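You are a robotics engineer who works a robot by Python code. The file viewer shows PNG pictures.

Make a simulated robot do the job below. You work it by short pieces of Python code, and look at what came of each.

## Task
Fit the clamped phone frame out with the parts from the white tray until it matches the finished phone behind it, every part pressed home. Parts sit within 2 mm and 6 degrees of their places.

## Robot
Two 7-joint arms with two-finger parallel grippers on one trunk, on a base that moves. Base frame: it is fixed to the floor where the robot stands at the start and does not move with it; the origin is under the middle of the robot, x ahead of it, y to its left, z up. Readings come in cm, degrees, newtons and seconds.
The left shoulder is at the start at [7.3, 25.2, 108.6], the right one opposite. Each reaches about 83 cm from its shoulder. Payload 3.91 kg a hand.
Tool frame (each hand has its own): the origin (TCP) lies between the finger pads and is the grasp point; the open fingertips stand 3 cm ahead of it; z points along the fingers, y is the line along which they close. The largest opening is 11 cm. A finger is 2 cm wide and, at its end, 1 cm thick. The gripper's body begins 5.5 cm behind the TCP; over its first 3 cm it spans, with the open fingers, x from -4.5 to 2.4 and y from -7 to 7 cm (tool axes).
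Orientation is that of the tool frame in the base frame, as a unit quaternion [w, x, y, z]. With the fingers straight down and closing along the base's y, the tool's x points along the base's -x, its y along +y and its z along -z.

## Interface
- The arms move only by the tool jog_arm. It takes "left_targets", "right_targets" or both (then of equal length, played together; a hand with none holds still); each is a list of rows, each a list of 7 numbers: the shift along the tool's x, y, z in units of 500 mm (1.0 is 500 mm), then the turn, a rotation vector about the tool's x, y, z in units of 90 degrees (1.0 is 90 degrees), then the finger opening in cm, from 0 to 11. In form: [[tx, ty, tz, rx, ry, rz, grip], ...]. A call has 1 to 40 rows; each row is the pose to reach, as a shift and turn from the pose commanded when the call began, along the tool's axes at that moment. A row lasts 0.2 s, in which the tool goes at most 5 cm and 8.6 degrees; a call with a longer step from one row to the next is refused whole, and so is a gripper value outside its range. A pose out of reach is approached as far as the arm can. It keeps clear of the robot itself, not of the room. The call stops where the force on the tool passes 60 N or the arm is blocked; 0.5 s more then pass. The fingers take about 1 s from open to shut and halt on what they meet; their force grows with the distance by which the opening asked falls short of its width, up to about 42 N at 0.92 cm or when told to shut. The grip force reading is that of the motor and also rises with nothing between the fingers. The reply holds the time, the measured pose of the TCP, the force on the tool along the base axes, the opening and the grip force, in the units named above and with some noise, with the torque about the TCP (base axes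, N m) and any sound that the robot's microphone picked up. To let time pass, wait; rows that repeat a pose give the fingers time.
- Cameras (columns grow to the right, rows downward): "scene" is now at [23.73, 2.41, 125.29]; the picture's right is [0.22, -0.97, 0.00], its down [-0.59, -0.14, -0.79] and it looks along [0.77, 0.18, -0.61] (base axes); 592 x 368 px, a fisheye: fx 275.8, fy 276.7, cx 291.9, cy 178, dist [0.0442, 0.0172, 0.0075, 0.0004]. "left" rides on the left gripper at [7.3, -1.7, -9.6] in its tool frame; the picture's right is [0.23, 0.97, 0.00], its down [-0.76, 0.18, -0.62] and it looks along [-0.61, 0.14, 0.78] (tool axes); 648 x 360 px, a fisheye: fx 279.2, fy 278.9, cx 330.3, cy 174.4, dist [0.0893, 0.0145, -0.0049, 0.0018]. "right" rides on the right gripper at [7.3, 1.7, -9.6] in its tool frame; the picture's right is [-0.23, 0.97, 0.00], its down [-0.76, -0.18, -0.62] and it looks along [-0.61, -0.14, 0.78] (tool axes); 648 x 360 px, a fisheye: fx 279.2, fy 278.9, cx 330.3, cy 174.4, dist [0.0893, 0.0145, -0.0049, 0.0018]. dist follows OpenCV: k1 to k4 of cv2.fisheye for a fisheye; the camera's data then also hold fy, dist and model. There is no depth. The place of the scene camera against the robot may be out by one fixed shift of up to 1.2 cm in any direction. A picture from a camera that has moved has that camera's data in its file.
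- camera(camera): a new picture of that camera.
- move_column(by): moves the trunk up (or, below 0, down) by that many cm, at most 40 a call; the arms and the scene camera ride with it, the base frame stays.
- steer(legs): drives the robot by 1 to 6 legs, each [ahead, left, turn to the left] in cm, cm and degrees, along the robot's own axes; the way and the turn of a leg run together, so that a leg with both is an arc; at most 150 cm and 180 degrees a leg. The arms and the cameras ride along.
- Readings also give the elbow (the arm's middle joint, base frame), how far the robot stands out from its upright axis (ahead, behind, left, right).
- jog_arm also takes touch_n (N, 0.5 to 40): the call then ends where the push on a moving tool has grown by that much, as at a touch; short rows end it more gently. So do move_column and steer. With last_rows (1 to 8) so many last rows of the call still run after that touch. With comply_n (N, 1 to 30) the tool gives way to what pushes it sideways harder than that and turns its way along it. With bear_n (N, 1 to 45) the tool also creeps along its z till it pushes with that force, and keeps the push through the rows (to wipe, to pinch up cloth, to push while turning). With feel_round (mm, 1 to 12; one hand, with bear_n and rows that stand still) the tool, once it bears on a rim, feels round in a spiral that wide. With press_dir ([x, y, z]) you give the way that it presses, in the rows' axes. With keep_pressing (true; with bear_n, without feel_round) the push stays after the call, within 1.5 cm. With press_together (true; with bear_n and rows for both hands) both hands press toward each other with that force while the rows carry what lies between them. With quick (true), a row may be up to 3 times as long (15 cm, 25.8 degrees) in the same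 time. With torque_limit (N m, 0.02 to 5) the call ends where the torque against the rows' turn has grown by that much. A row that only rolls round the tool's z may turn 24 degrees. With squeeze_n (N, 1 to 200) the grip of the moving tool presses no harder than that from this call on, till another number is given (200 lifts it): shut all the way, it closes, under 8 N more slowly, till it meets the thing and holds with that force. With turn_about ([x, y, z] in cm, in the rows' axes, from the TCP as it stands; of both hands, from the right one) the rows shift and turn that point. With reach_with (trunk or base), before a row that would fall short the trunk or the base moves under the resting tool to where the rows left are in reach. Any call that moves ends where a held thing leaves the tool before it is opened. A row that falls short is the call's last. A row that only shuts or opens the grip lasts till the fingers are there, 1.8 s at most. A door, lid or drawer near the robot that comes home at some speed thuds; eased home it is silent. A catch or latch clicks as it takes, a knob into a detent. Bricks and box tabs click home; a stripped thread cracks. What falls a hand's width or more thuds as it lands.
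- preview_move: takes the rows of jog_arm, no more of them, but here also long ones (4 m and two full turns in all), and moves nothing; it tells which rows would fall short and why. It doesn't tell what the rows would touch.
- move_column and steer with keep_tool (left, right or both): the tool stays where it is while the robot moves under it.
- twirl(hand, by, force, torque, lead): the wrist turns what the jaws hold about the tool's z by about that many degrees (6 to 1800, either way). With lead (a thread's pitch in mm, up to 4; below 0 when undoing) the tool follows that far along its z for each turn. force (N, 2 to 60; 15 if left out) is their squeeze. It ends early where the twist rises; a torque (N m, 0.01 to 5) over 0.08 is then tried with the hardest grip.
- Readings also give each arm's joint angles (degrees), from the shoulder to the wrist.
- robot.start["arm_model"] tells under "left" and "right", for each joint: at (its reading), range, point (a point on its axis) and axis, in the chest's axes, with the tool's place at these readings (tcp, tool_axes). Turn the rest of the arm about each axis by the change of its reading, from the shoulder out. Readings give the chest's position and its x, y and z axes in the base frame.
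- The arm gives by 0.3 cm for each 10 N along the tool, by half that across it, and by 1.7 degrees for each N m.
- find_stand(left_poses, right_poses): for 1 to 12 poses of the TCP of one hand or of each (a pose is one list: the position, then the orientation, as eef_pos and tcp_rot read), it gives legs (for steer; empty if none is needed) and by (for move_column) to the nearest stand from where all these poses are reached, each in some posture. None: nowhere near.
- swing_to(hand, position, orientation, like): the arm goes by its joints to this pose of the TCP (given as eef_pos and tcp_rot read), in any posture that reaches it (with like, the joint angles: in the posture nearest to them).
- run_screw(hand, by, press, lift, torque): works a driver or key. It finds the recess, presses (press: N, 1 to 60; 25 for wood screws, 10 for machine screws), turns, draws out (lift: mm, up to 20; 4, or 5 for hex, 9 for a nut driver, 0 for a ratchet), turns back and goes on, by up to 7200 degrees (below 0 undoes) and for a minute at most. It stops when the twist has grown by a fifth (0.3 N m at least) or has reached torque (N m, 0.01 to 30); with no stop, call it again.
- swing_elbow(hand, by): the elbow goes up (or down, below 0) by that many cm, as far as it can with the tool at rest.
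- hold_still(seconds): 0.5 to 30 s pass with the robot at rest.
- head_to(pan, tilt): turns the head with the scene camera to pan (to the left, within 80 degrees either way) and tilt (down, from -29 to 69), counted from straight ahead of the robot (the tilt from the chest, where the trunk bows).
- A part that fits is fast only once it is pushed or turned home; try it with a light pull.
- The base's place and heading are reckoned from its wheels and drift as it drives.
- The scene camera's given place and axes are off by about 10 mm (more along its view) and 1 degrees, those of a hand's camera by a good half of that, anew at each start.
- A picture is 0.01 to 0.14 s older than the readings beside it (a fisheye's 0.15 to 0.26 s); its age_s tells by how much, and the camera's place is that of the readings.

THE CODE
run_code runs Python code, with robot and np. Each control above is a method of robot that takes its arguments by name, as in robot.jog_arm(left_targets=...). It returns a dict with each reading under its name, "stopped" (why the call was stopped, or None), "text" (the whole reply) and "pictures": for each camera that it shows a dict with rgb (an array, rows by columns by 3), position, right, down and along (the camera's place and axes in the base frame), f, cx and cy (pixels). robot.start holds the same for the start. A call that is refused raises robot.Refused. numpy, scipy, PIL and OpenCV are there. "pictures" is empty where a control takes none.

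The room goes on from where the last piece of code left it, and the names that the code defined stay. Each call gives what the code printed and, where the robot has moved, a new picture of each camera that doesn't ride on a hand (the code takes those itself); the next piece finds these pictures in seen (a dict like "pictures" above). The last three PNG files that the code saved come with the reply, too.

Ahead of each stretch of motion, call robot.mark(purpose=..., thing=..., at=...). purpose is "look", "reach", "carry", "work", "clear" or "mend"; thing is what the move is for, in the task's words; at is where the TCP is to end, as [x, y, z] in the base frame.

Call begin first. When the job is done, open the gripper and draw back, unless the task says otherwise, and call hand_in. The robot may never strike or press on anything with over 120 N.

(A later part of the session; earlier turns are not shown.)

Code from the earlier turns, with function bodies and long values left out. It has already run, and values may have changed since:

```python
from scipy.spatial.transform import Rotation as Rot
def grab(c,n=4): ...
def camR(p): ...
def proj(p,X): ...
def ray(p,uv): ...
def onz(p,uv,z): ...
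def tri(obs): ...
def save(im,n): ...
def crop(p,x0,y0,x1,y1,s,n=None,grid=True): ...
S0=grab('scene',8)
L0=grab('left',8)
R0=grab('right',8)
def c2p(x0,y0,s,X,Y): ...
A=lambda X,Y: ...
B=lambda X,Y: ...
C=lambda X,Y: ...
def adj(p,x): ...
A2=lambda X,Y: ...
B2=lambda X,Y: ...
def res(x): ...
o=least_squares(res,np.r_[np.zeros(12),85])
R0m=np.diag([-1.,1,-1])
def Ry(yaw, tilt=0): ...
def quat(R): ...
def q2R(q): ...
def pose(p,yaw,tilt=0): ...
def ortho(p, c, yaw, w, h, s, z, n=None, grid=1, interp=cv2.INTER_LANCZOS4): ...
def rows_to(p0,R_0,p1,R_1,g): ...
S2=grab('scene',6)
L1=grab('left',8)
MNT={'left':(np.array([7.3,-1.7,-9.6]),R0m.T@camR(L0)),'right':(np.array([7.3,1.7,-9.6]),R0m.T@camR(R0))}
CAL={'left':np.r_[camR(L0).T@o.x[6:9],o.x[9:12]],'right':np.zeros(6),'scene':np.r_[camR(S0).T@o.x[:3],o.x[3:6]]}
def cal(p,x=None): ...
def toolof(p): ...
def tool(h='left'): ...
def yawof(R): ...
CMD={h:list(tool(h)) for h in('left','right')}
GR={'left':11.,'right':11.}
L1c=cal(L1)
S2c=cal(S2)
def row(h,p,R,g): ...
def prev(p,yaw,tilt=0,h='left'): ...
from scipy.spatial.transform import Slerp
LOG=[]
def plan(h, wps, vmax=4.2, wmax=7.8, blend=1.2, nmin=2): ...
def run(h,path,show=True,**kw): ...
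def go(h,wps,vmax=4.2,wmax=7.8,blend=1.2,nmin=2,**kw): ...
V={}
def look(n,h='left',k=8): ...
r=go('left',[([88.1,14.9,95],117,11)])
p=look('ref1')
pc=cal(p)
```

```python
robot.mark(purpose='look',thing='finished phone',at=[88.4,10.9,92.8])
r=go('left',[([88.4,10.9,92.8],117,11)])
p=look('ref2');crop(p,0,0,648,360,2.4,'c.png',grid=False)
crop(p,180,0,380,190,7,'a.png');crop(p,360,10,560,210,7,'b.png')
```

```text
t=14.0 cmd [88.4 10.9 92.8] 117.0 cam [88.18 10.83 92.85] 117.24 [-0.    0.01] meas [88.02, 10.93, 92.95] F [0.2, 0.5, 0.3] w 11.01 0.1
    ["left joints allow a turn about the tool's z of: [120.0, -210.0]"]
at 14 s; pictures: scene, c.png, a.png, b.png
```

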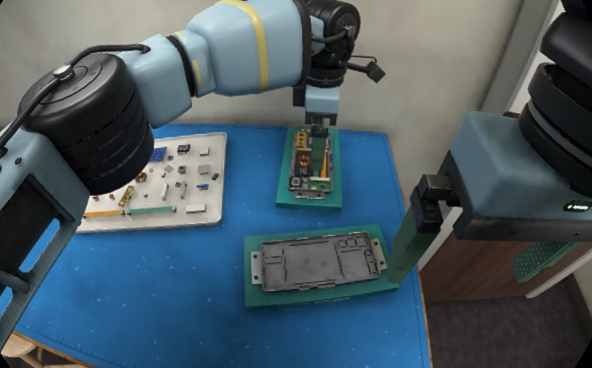

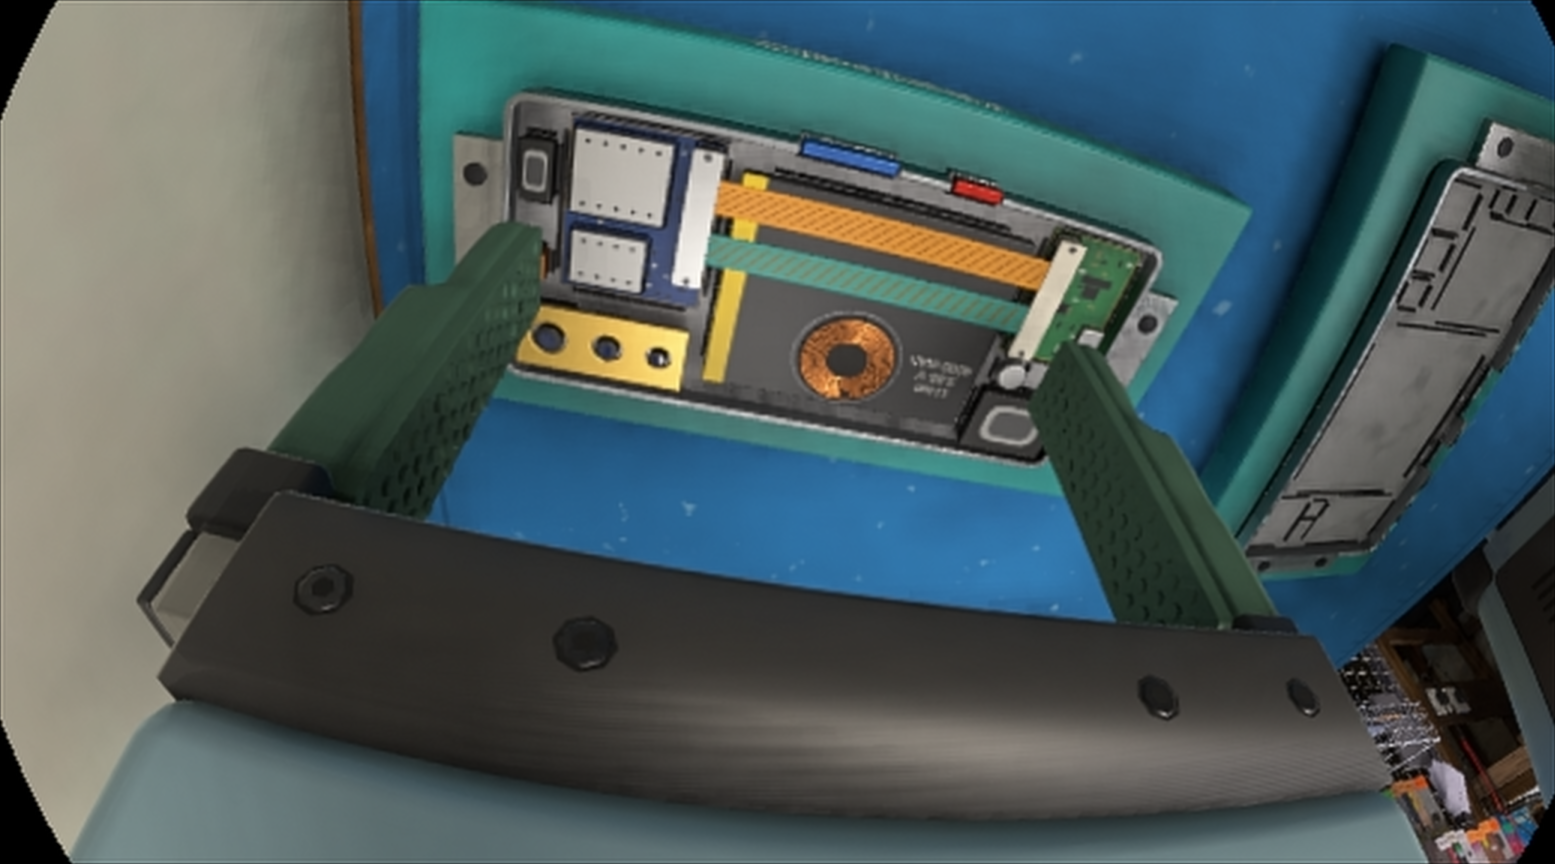

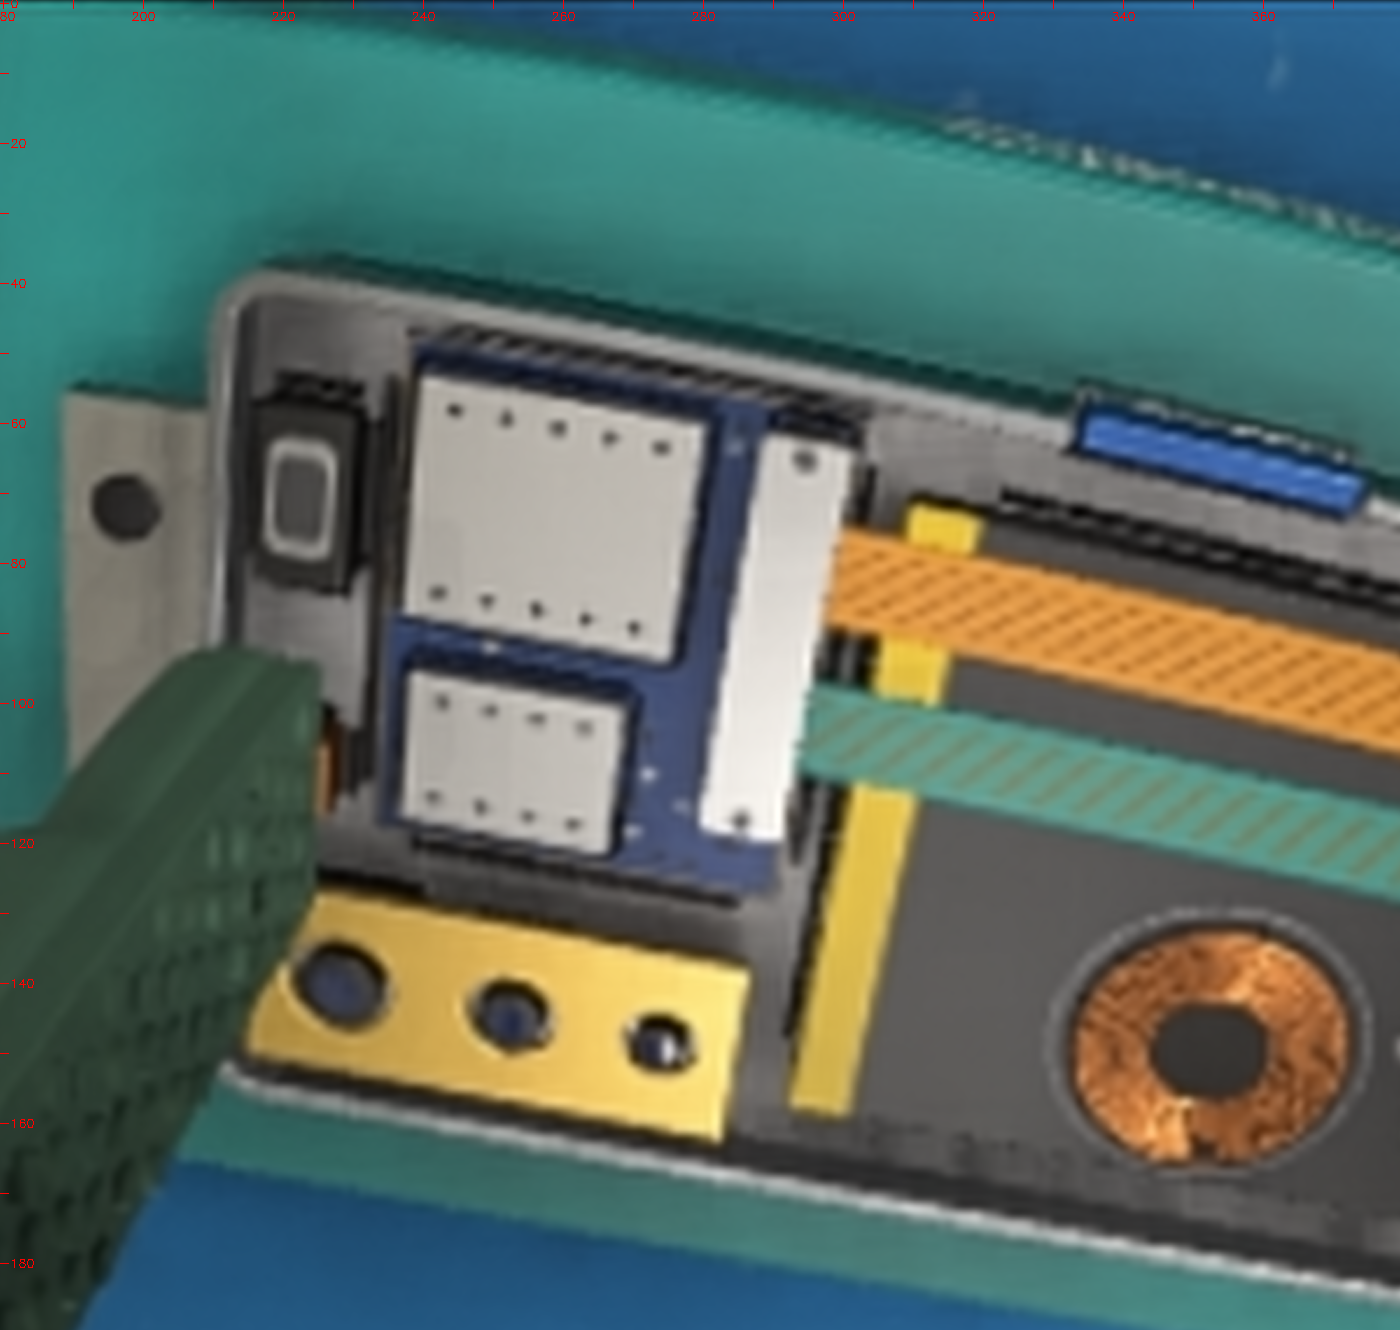

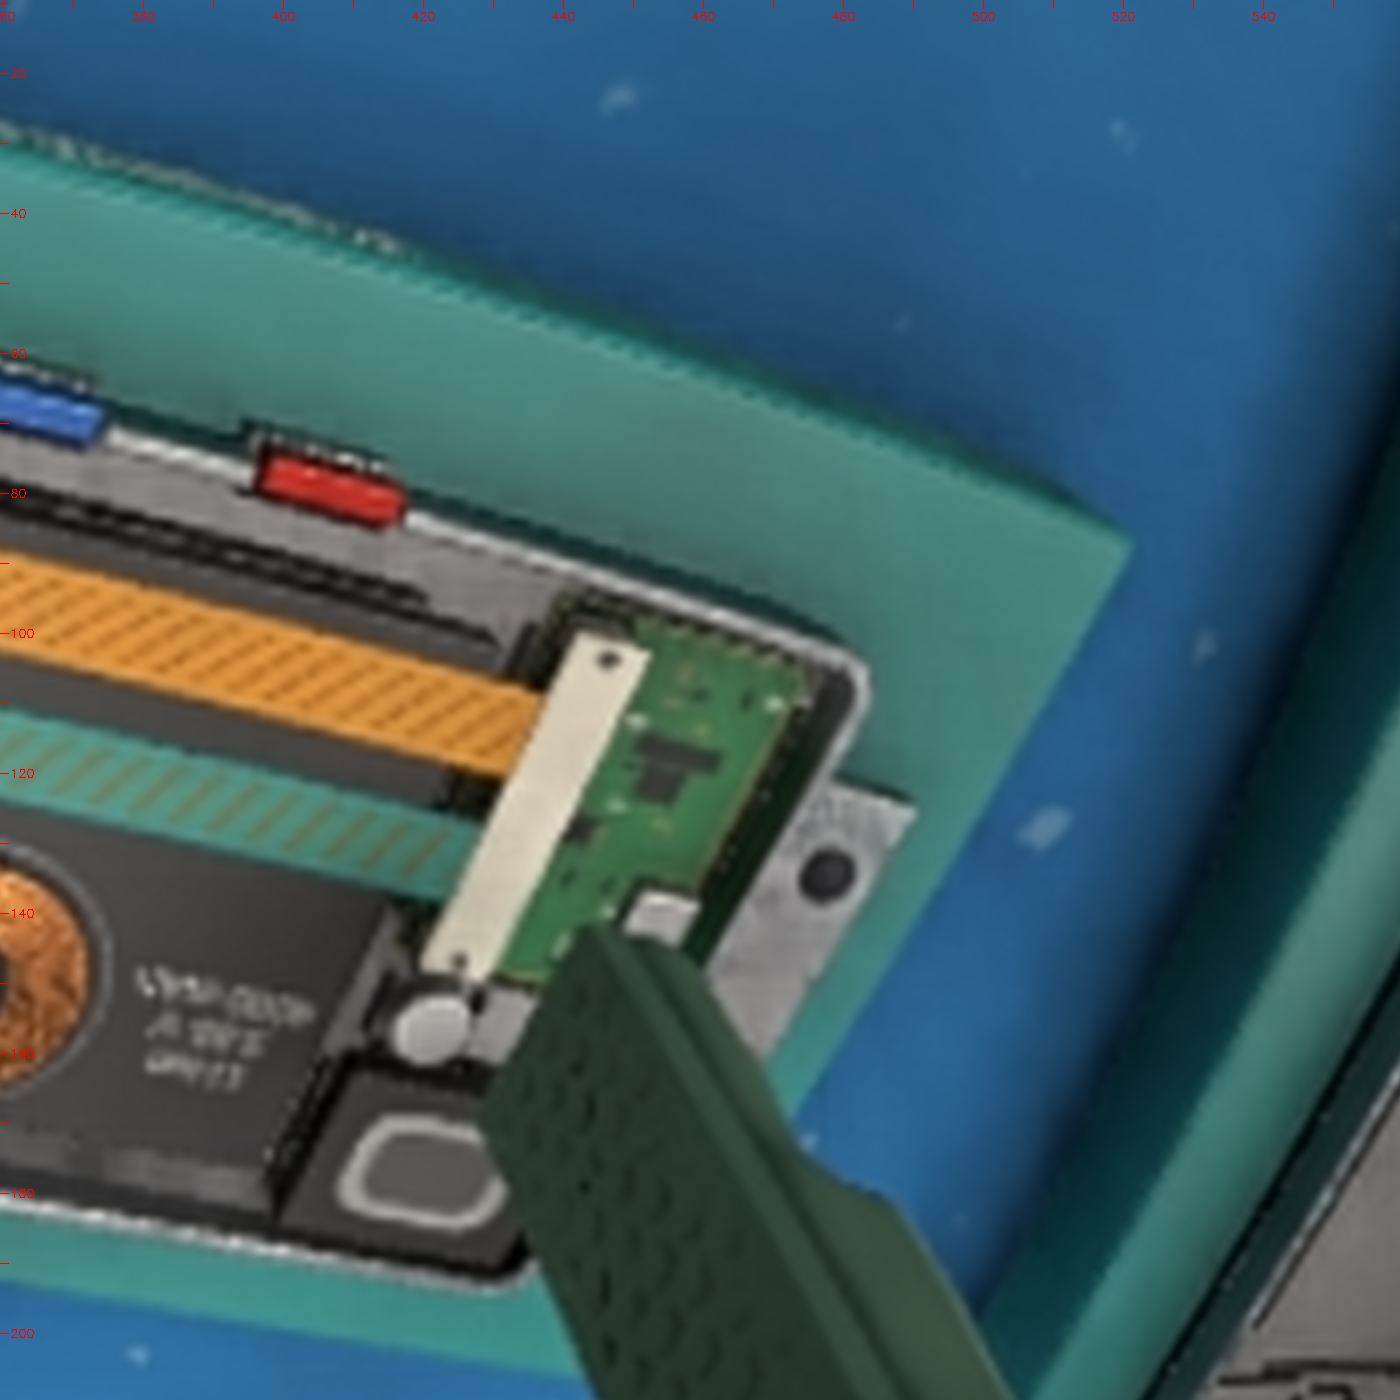

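```python
prev([78.3,-27.5,99],71,h='right')
pl=plan('left',[([82,4,94.5],119,11),([72.0,-1.5,92.8],122,11)],vmax=3)
pr=plan('right',[([78.3,-27.5,99],71,11)])
print(len(pl),len(pr))
pl=[(CMD['left'][0],CMD['left'][1],11.)]*0+pl
n=max(len(pl),len(pr));pl+= [pl[-1]]*(n-len(pl));pr+=[pr[-1]]*(n-len(pr))
print(robot.preview_move(left_targets=[row('left',*w) for w in pl],right_targets=[row('right',*w) for w in pr])['text'])
for a,b in zip(pl,pr): print(a[0].round(1),b[0].round(1),np.linalg.norm(a[0][:2]-b[0][:2]).round(1))
```

```text
[78.3, -27.5, 99] 71 every row is in reach
10 8
every row is in reach
[88.  10.4 92.9] [ 67.5 -13.7 105.5] 31.6
[86.6  9.  93.3] [ 68.9 -15.5 104.6] 30.2
[84.9  7.1 93.7] [ 70.8 -17.9 103.5] 28.7
[83.1  5.2 94.2] [ 72.7 -20.3 102.4] 27.5
[81.1  3.6 94.3] [ 74.6 -22.7 101.3] 27.1
[78.9  2.3 94. ] [ 76.4 -25.1 100.1] 27.5
[76.6  1.  93.6] [ 77.8 -26.9  99.3] 27.9
[74.3 -0.2 93.2] [ 78.3 -27.5  99. ] 27.6
[72.6 -1.2 92.9] [ 78.3 -27.5  99. ] 26.9
[72.  -1.5 92.8] [ 78.3 -27.5  99. ] 26.8
at 14 s; pictures: scene
```

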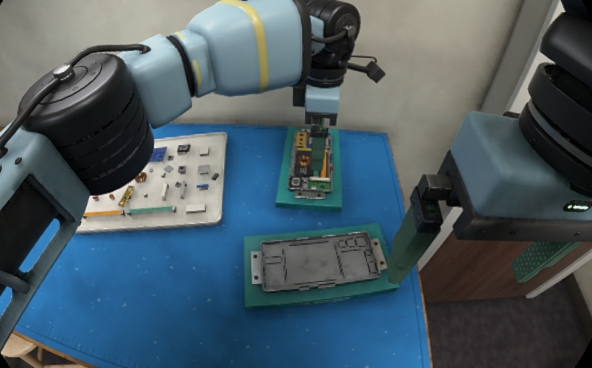

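```python
robot.mark(purpose='look',thing='clamped phone frame',at=[72.0,-1.5,92.8])
r=robot.jog_arm(left_targets=[row('left',*w) for w in pl],right_targets=[row('right',*w) for w in pr])
CMD['left']=[pl[-1][0],pl[-1][1]];CMD['right']=[pr[-1][0],pr[-1][1]]
tp,tR=tool();LOG.append(('left',CMD['left'][0].copy(),CMD['left'][1].copy(),tp,tR,r));print(r['text'],tp,yawof(tR))
p=look('fr1');crop(p,0,0,648,360,2.4,'a.png',grid=False)
q=look('R2','right');crop(q,0,0,648,360,2,'b.png',grid=False)
```

```text
t: 16.5
left_eef_pos: [71.95, -1.46, 92.9]
left_tcp_rot: [0.001, 0.874, -0.485, 0.0]
left_wrist_force: [1.5, 0.3, 0.2]
left_moment: [-0.01, 0.0, 0.0]
left_width: 11.01
left_grip_force: 0.0
left_joint angles: [128.3, 7.9, -91.7, 97.1, -82.8, 88.4, 4.8]
left_elbow: [55.37, 24.31, 112.51]
right_eef_pos: [78.25, -27.53, 98.87]
right_tcp_rot: [-0.002, -0.58, 0.814, -0.002]
right_wrist_force: [-0.1, 0.3, 0.7]
right_moment: [0.01, 0.01, -0.01]
right_width: 10.99
right_grip_force: 0.0
right_joint angles: [119.1, 67.9, -67.9, 129.9, -77.2, 106.2, -161.2]
right_elbow: [75.04, -57.14, 108.72]
left joints allow a turn about the tool's z of: [170.0, -170.0]
right joints allow a turn about the tool's z of: [330.0, -10.0]
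trunk travel left (down, up): [-34.5, 16.9]
robot x, y, heading: [30.99, -17.68, 26.3]
stands out: [51.1, 30.7, 32.5, 62.1]
chest position: [35.85, -14.73, 109.34]
chest axes: [[0.7692, 0.3779, -0.5152], [-0.4409, 0.8975, 0.0], [0.4624, 0.2272, 0.8571]]
head pan, tilt: [8.0, 46.0]
stops so far: 1 [71.9384595  -1.50185627 92.89106492] 122.13020249553298
at 16 s; pictures: scene, a.png, b.png
```

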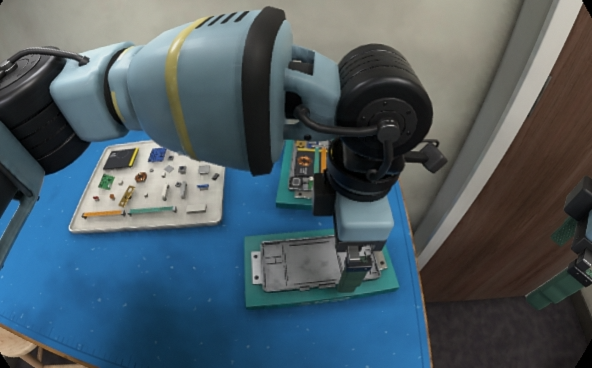

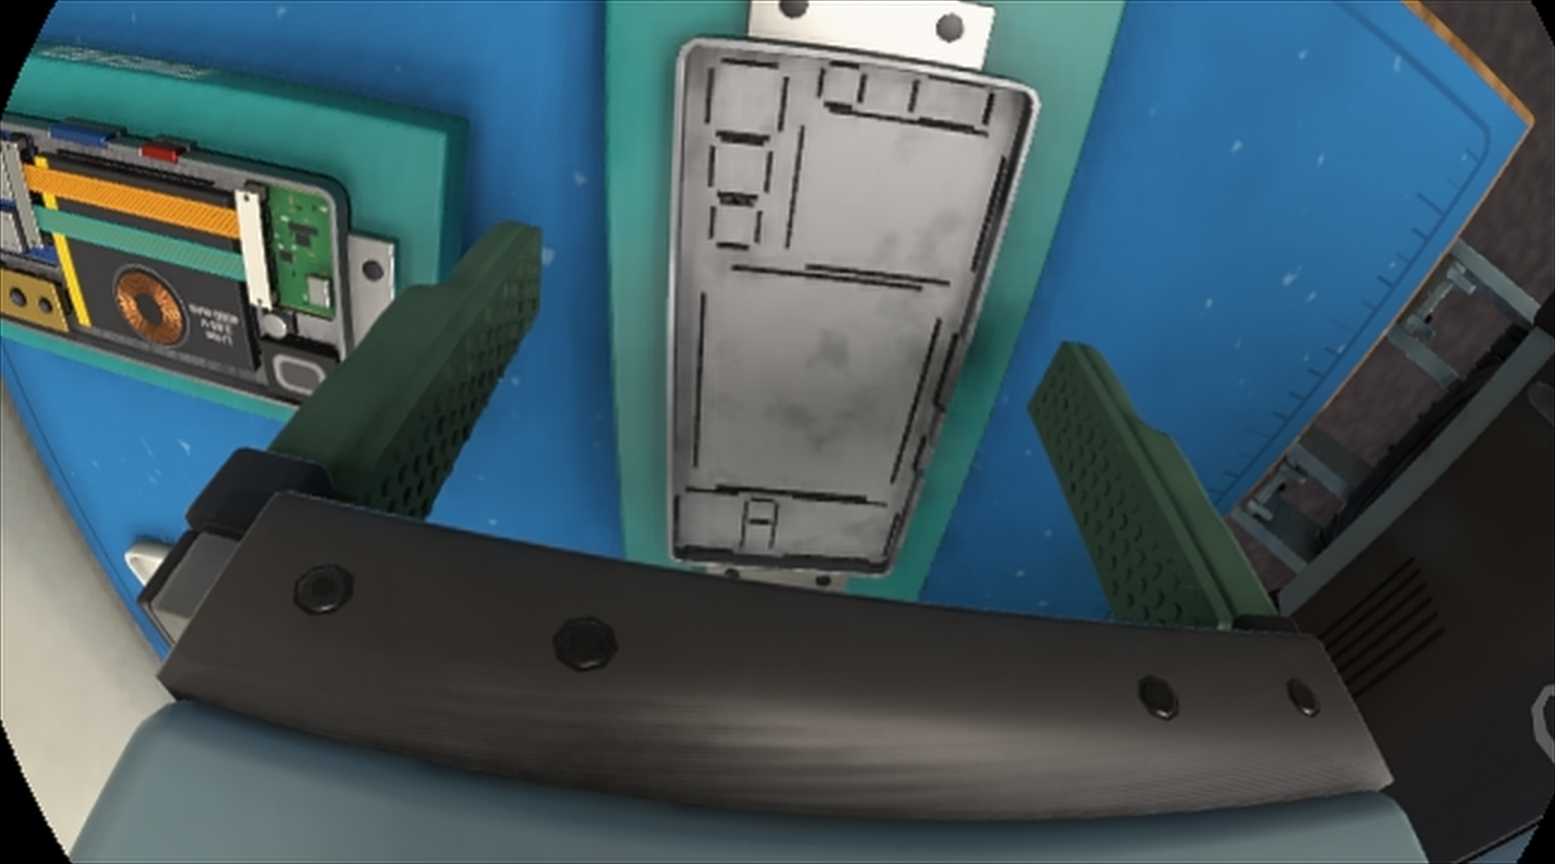

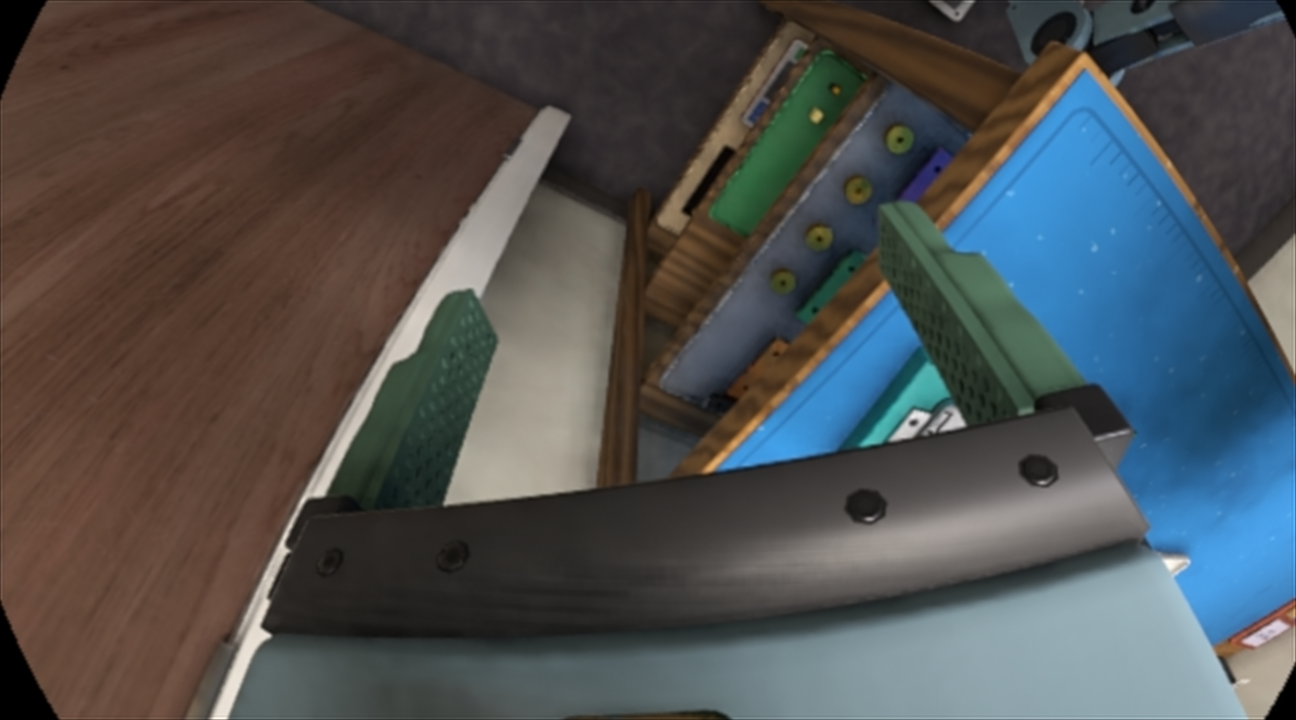

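```python
robot.mark(purpose='look',thing='clamped phone frame',at=[70.0,3.2,92.5])
r=go('left',[([70.0,3.2,92.5],30,11)]);print(r['left_joint angles'],r['chest position'])
p=look('fr2');crop(p,0,0,648,360,2.4,'a.png',grid=False)
crop(V['fr1'],270,0,445,130,8,'b.png')
```

```text
t=19.7 cmd [70.   3.2 92.5] 30.0 cam [69.92  3.29 92.46] 29.94 [ 0.04 -0.17] meas [69.93, 3.38, 92.54] F [0.8, -0.3, -0.2] w 11.01 0.1
    ["left joints allow a turn about the tool's z of: [80.0, -260.0]"]
[125.2, 16.7, -89.4, 104.2, -85.5, 90.7, -88.7] [35.82, -14.92, 109.4]
at 20 s; pictures: scene, a.png, b.png
```

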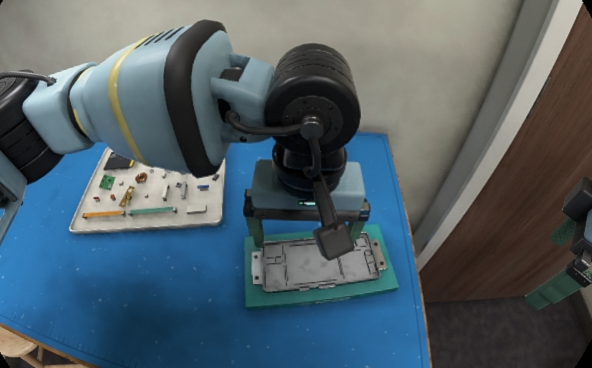

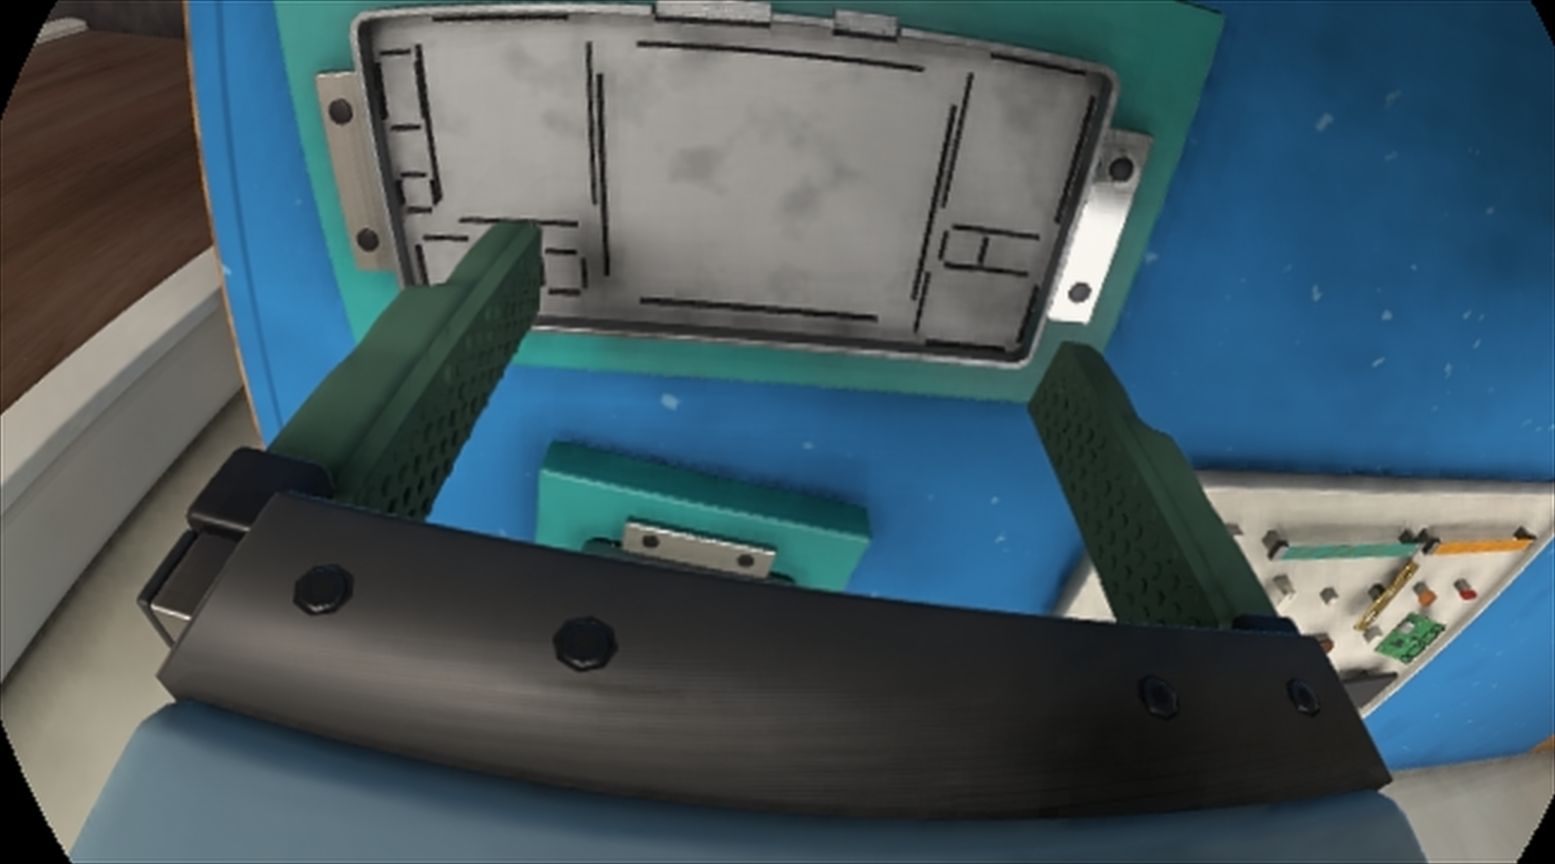

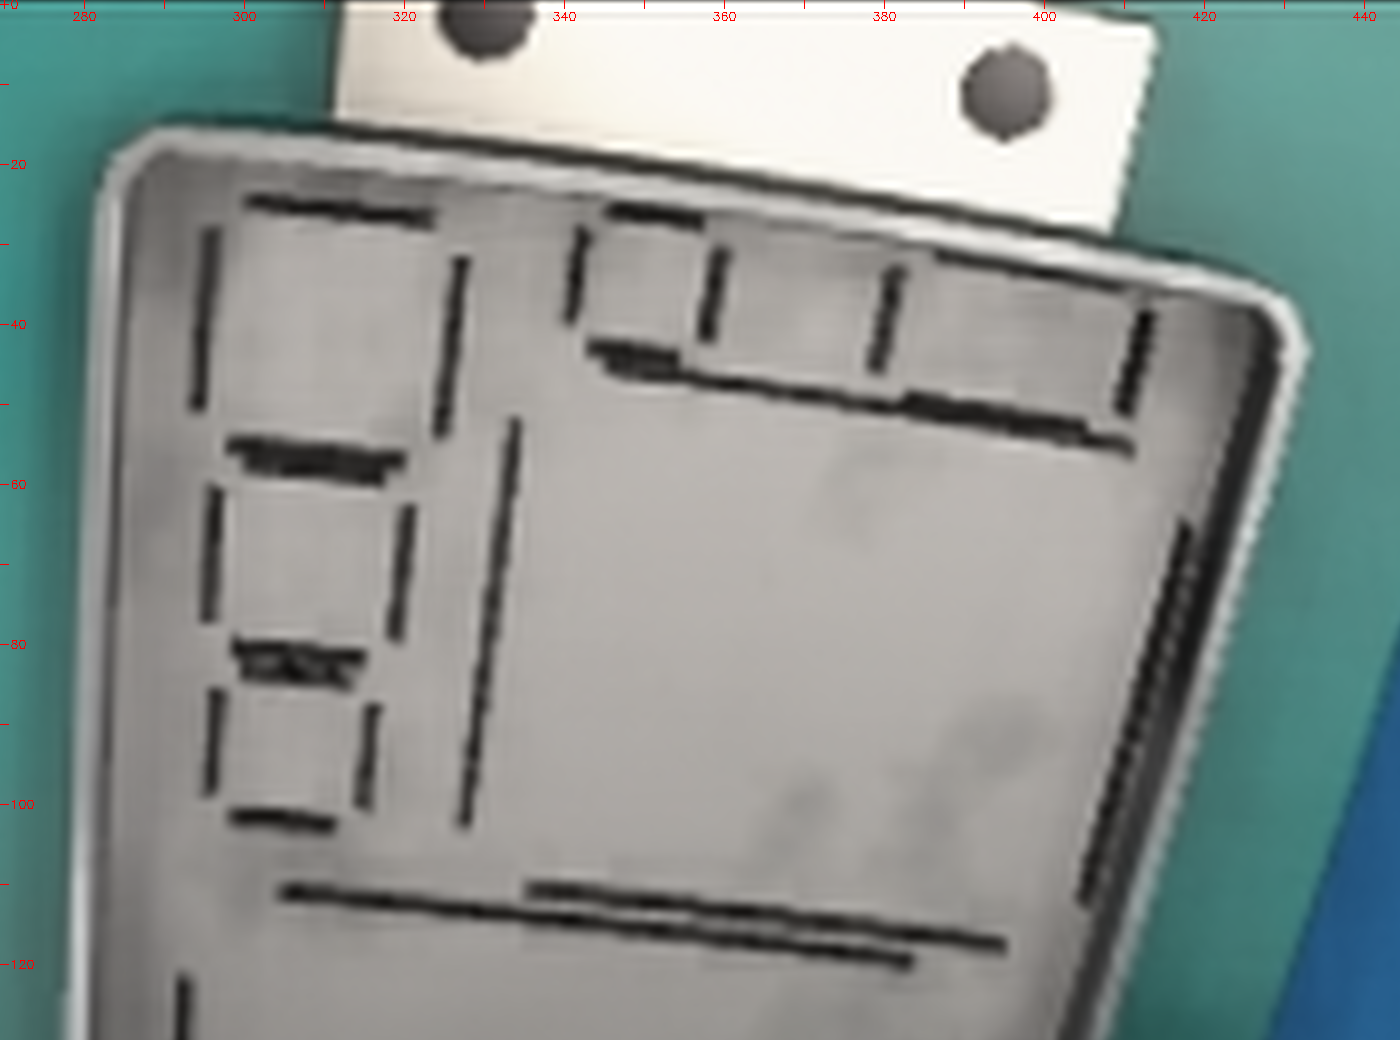

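```python
robot.mark(purpose='look',thing='parts in the white tray',at=[69.8,28.0,92.5])
r=go('left',[([69.8,28.0,92.5],30,11)])
p=look('tr1');crop(p,0,0,648,360,2.4,'a.png',grid=False)
robot.mark(purpose='look',thing='parts in the white tray',at=[62.6,37.8,92.5])
r=go('left',[([62.6,37.8,92.5],30,11)]);print(r['left_joint angles'],r['chest position'])
p=look('tr2');crop(p,0,0,648,360,2.4,'b.png',grid=False)
```

```text
t=21.7 cmd [69.8 28.  92.5] 30.0 cam [69.77 28.07 92.56] 30.0 [ 0.06 -0.31] meas [69.68, 28.16, 92.48] F [-0.8, 0.4, -0.3] w 11.01 0.0
    ["left joints allow a turn about the tool's z of: [40.0, -290.0]"]
t=23.0 cmd [62.6 37.8 92.5] 30.0 cam [62.46 37.87 92.47] 30.06 [ 0.02 -0.23] meas [62.32, 37.94, 92.56] F [-0.2, -0.4, 0.1] w 11.01 0.0
    ["left joints allow a turn about the tool's z of: [30.0, -310.0]"]
[122.7, 59.3, -87.8, 97.3, -88.3, 93.6, -138.0] [35.71, -14.87, 109.72]
at 23 s; pictures: scene, a.png, b.png
```

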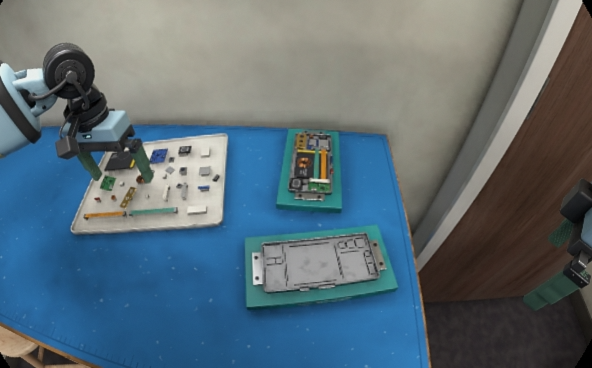

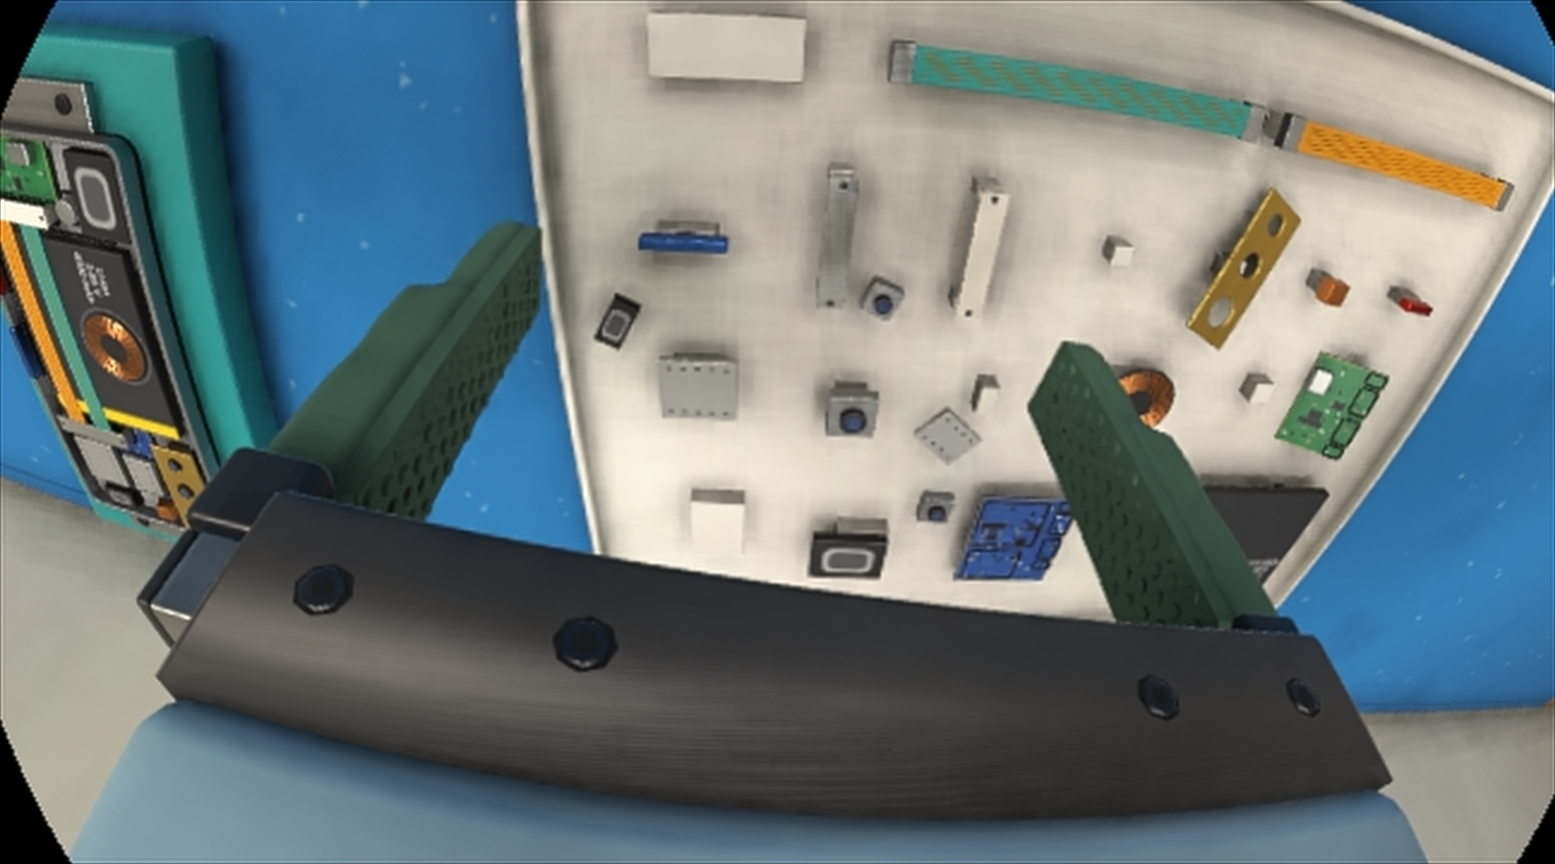

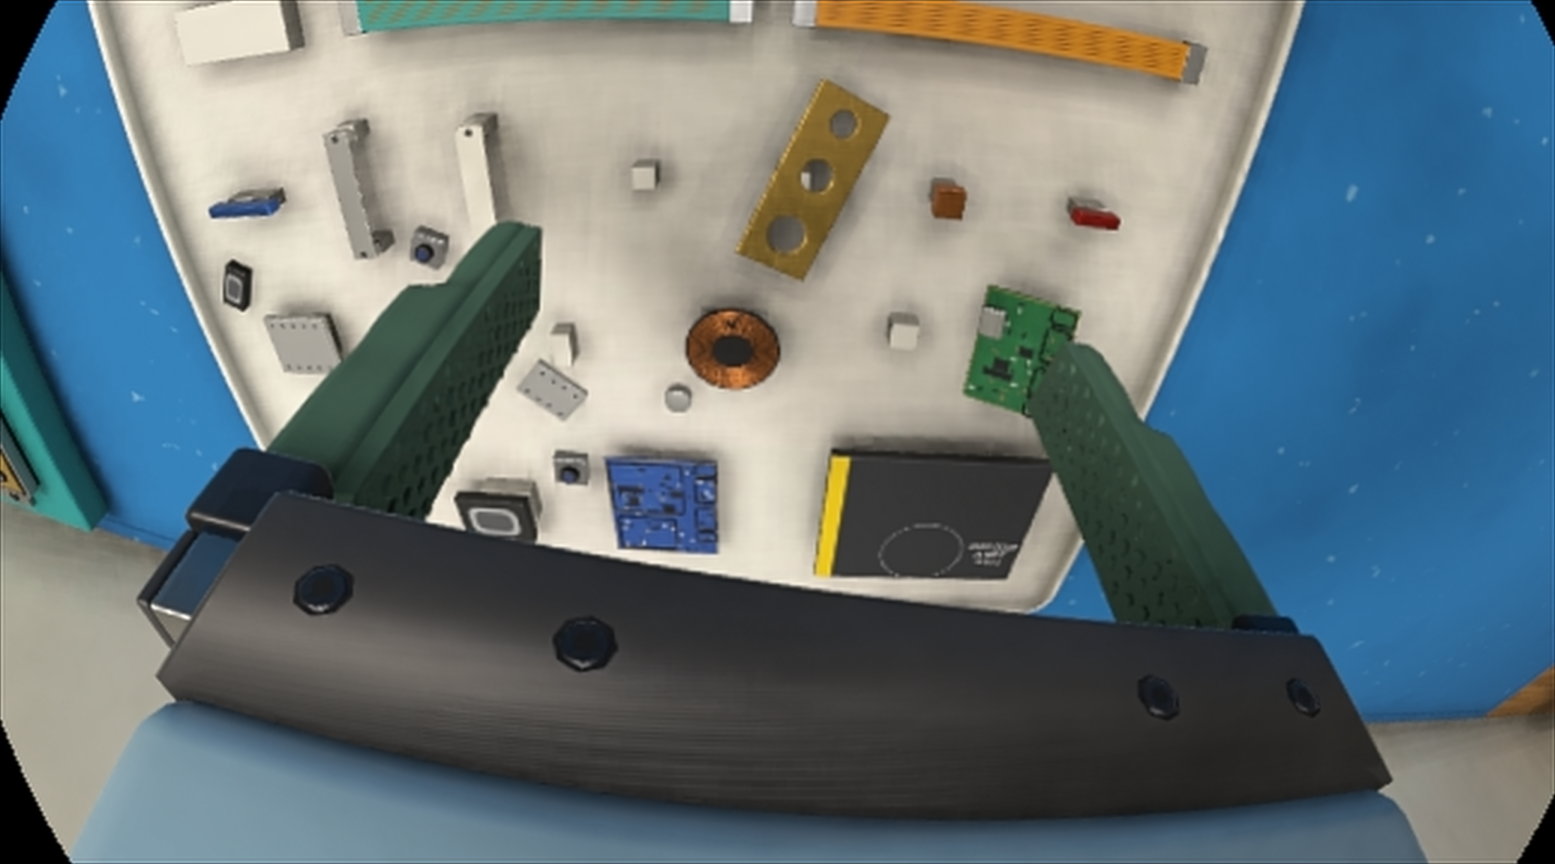

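```python
crop(V['tr1'],240,55,430,250,7,'a.png');crop(V['tr1'],440,35,640,210,7,'b.png');crop(V['tr2'],240,20,480,245,6,'c.png')
```

```text
at 23 s; pictures: a.png, b.png, c.png
```

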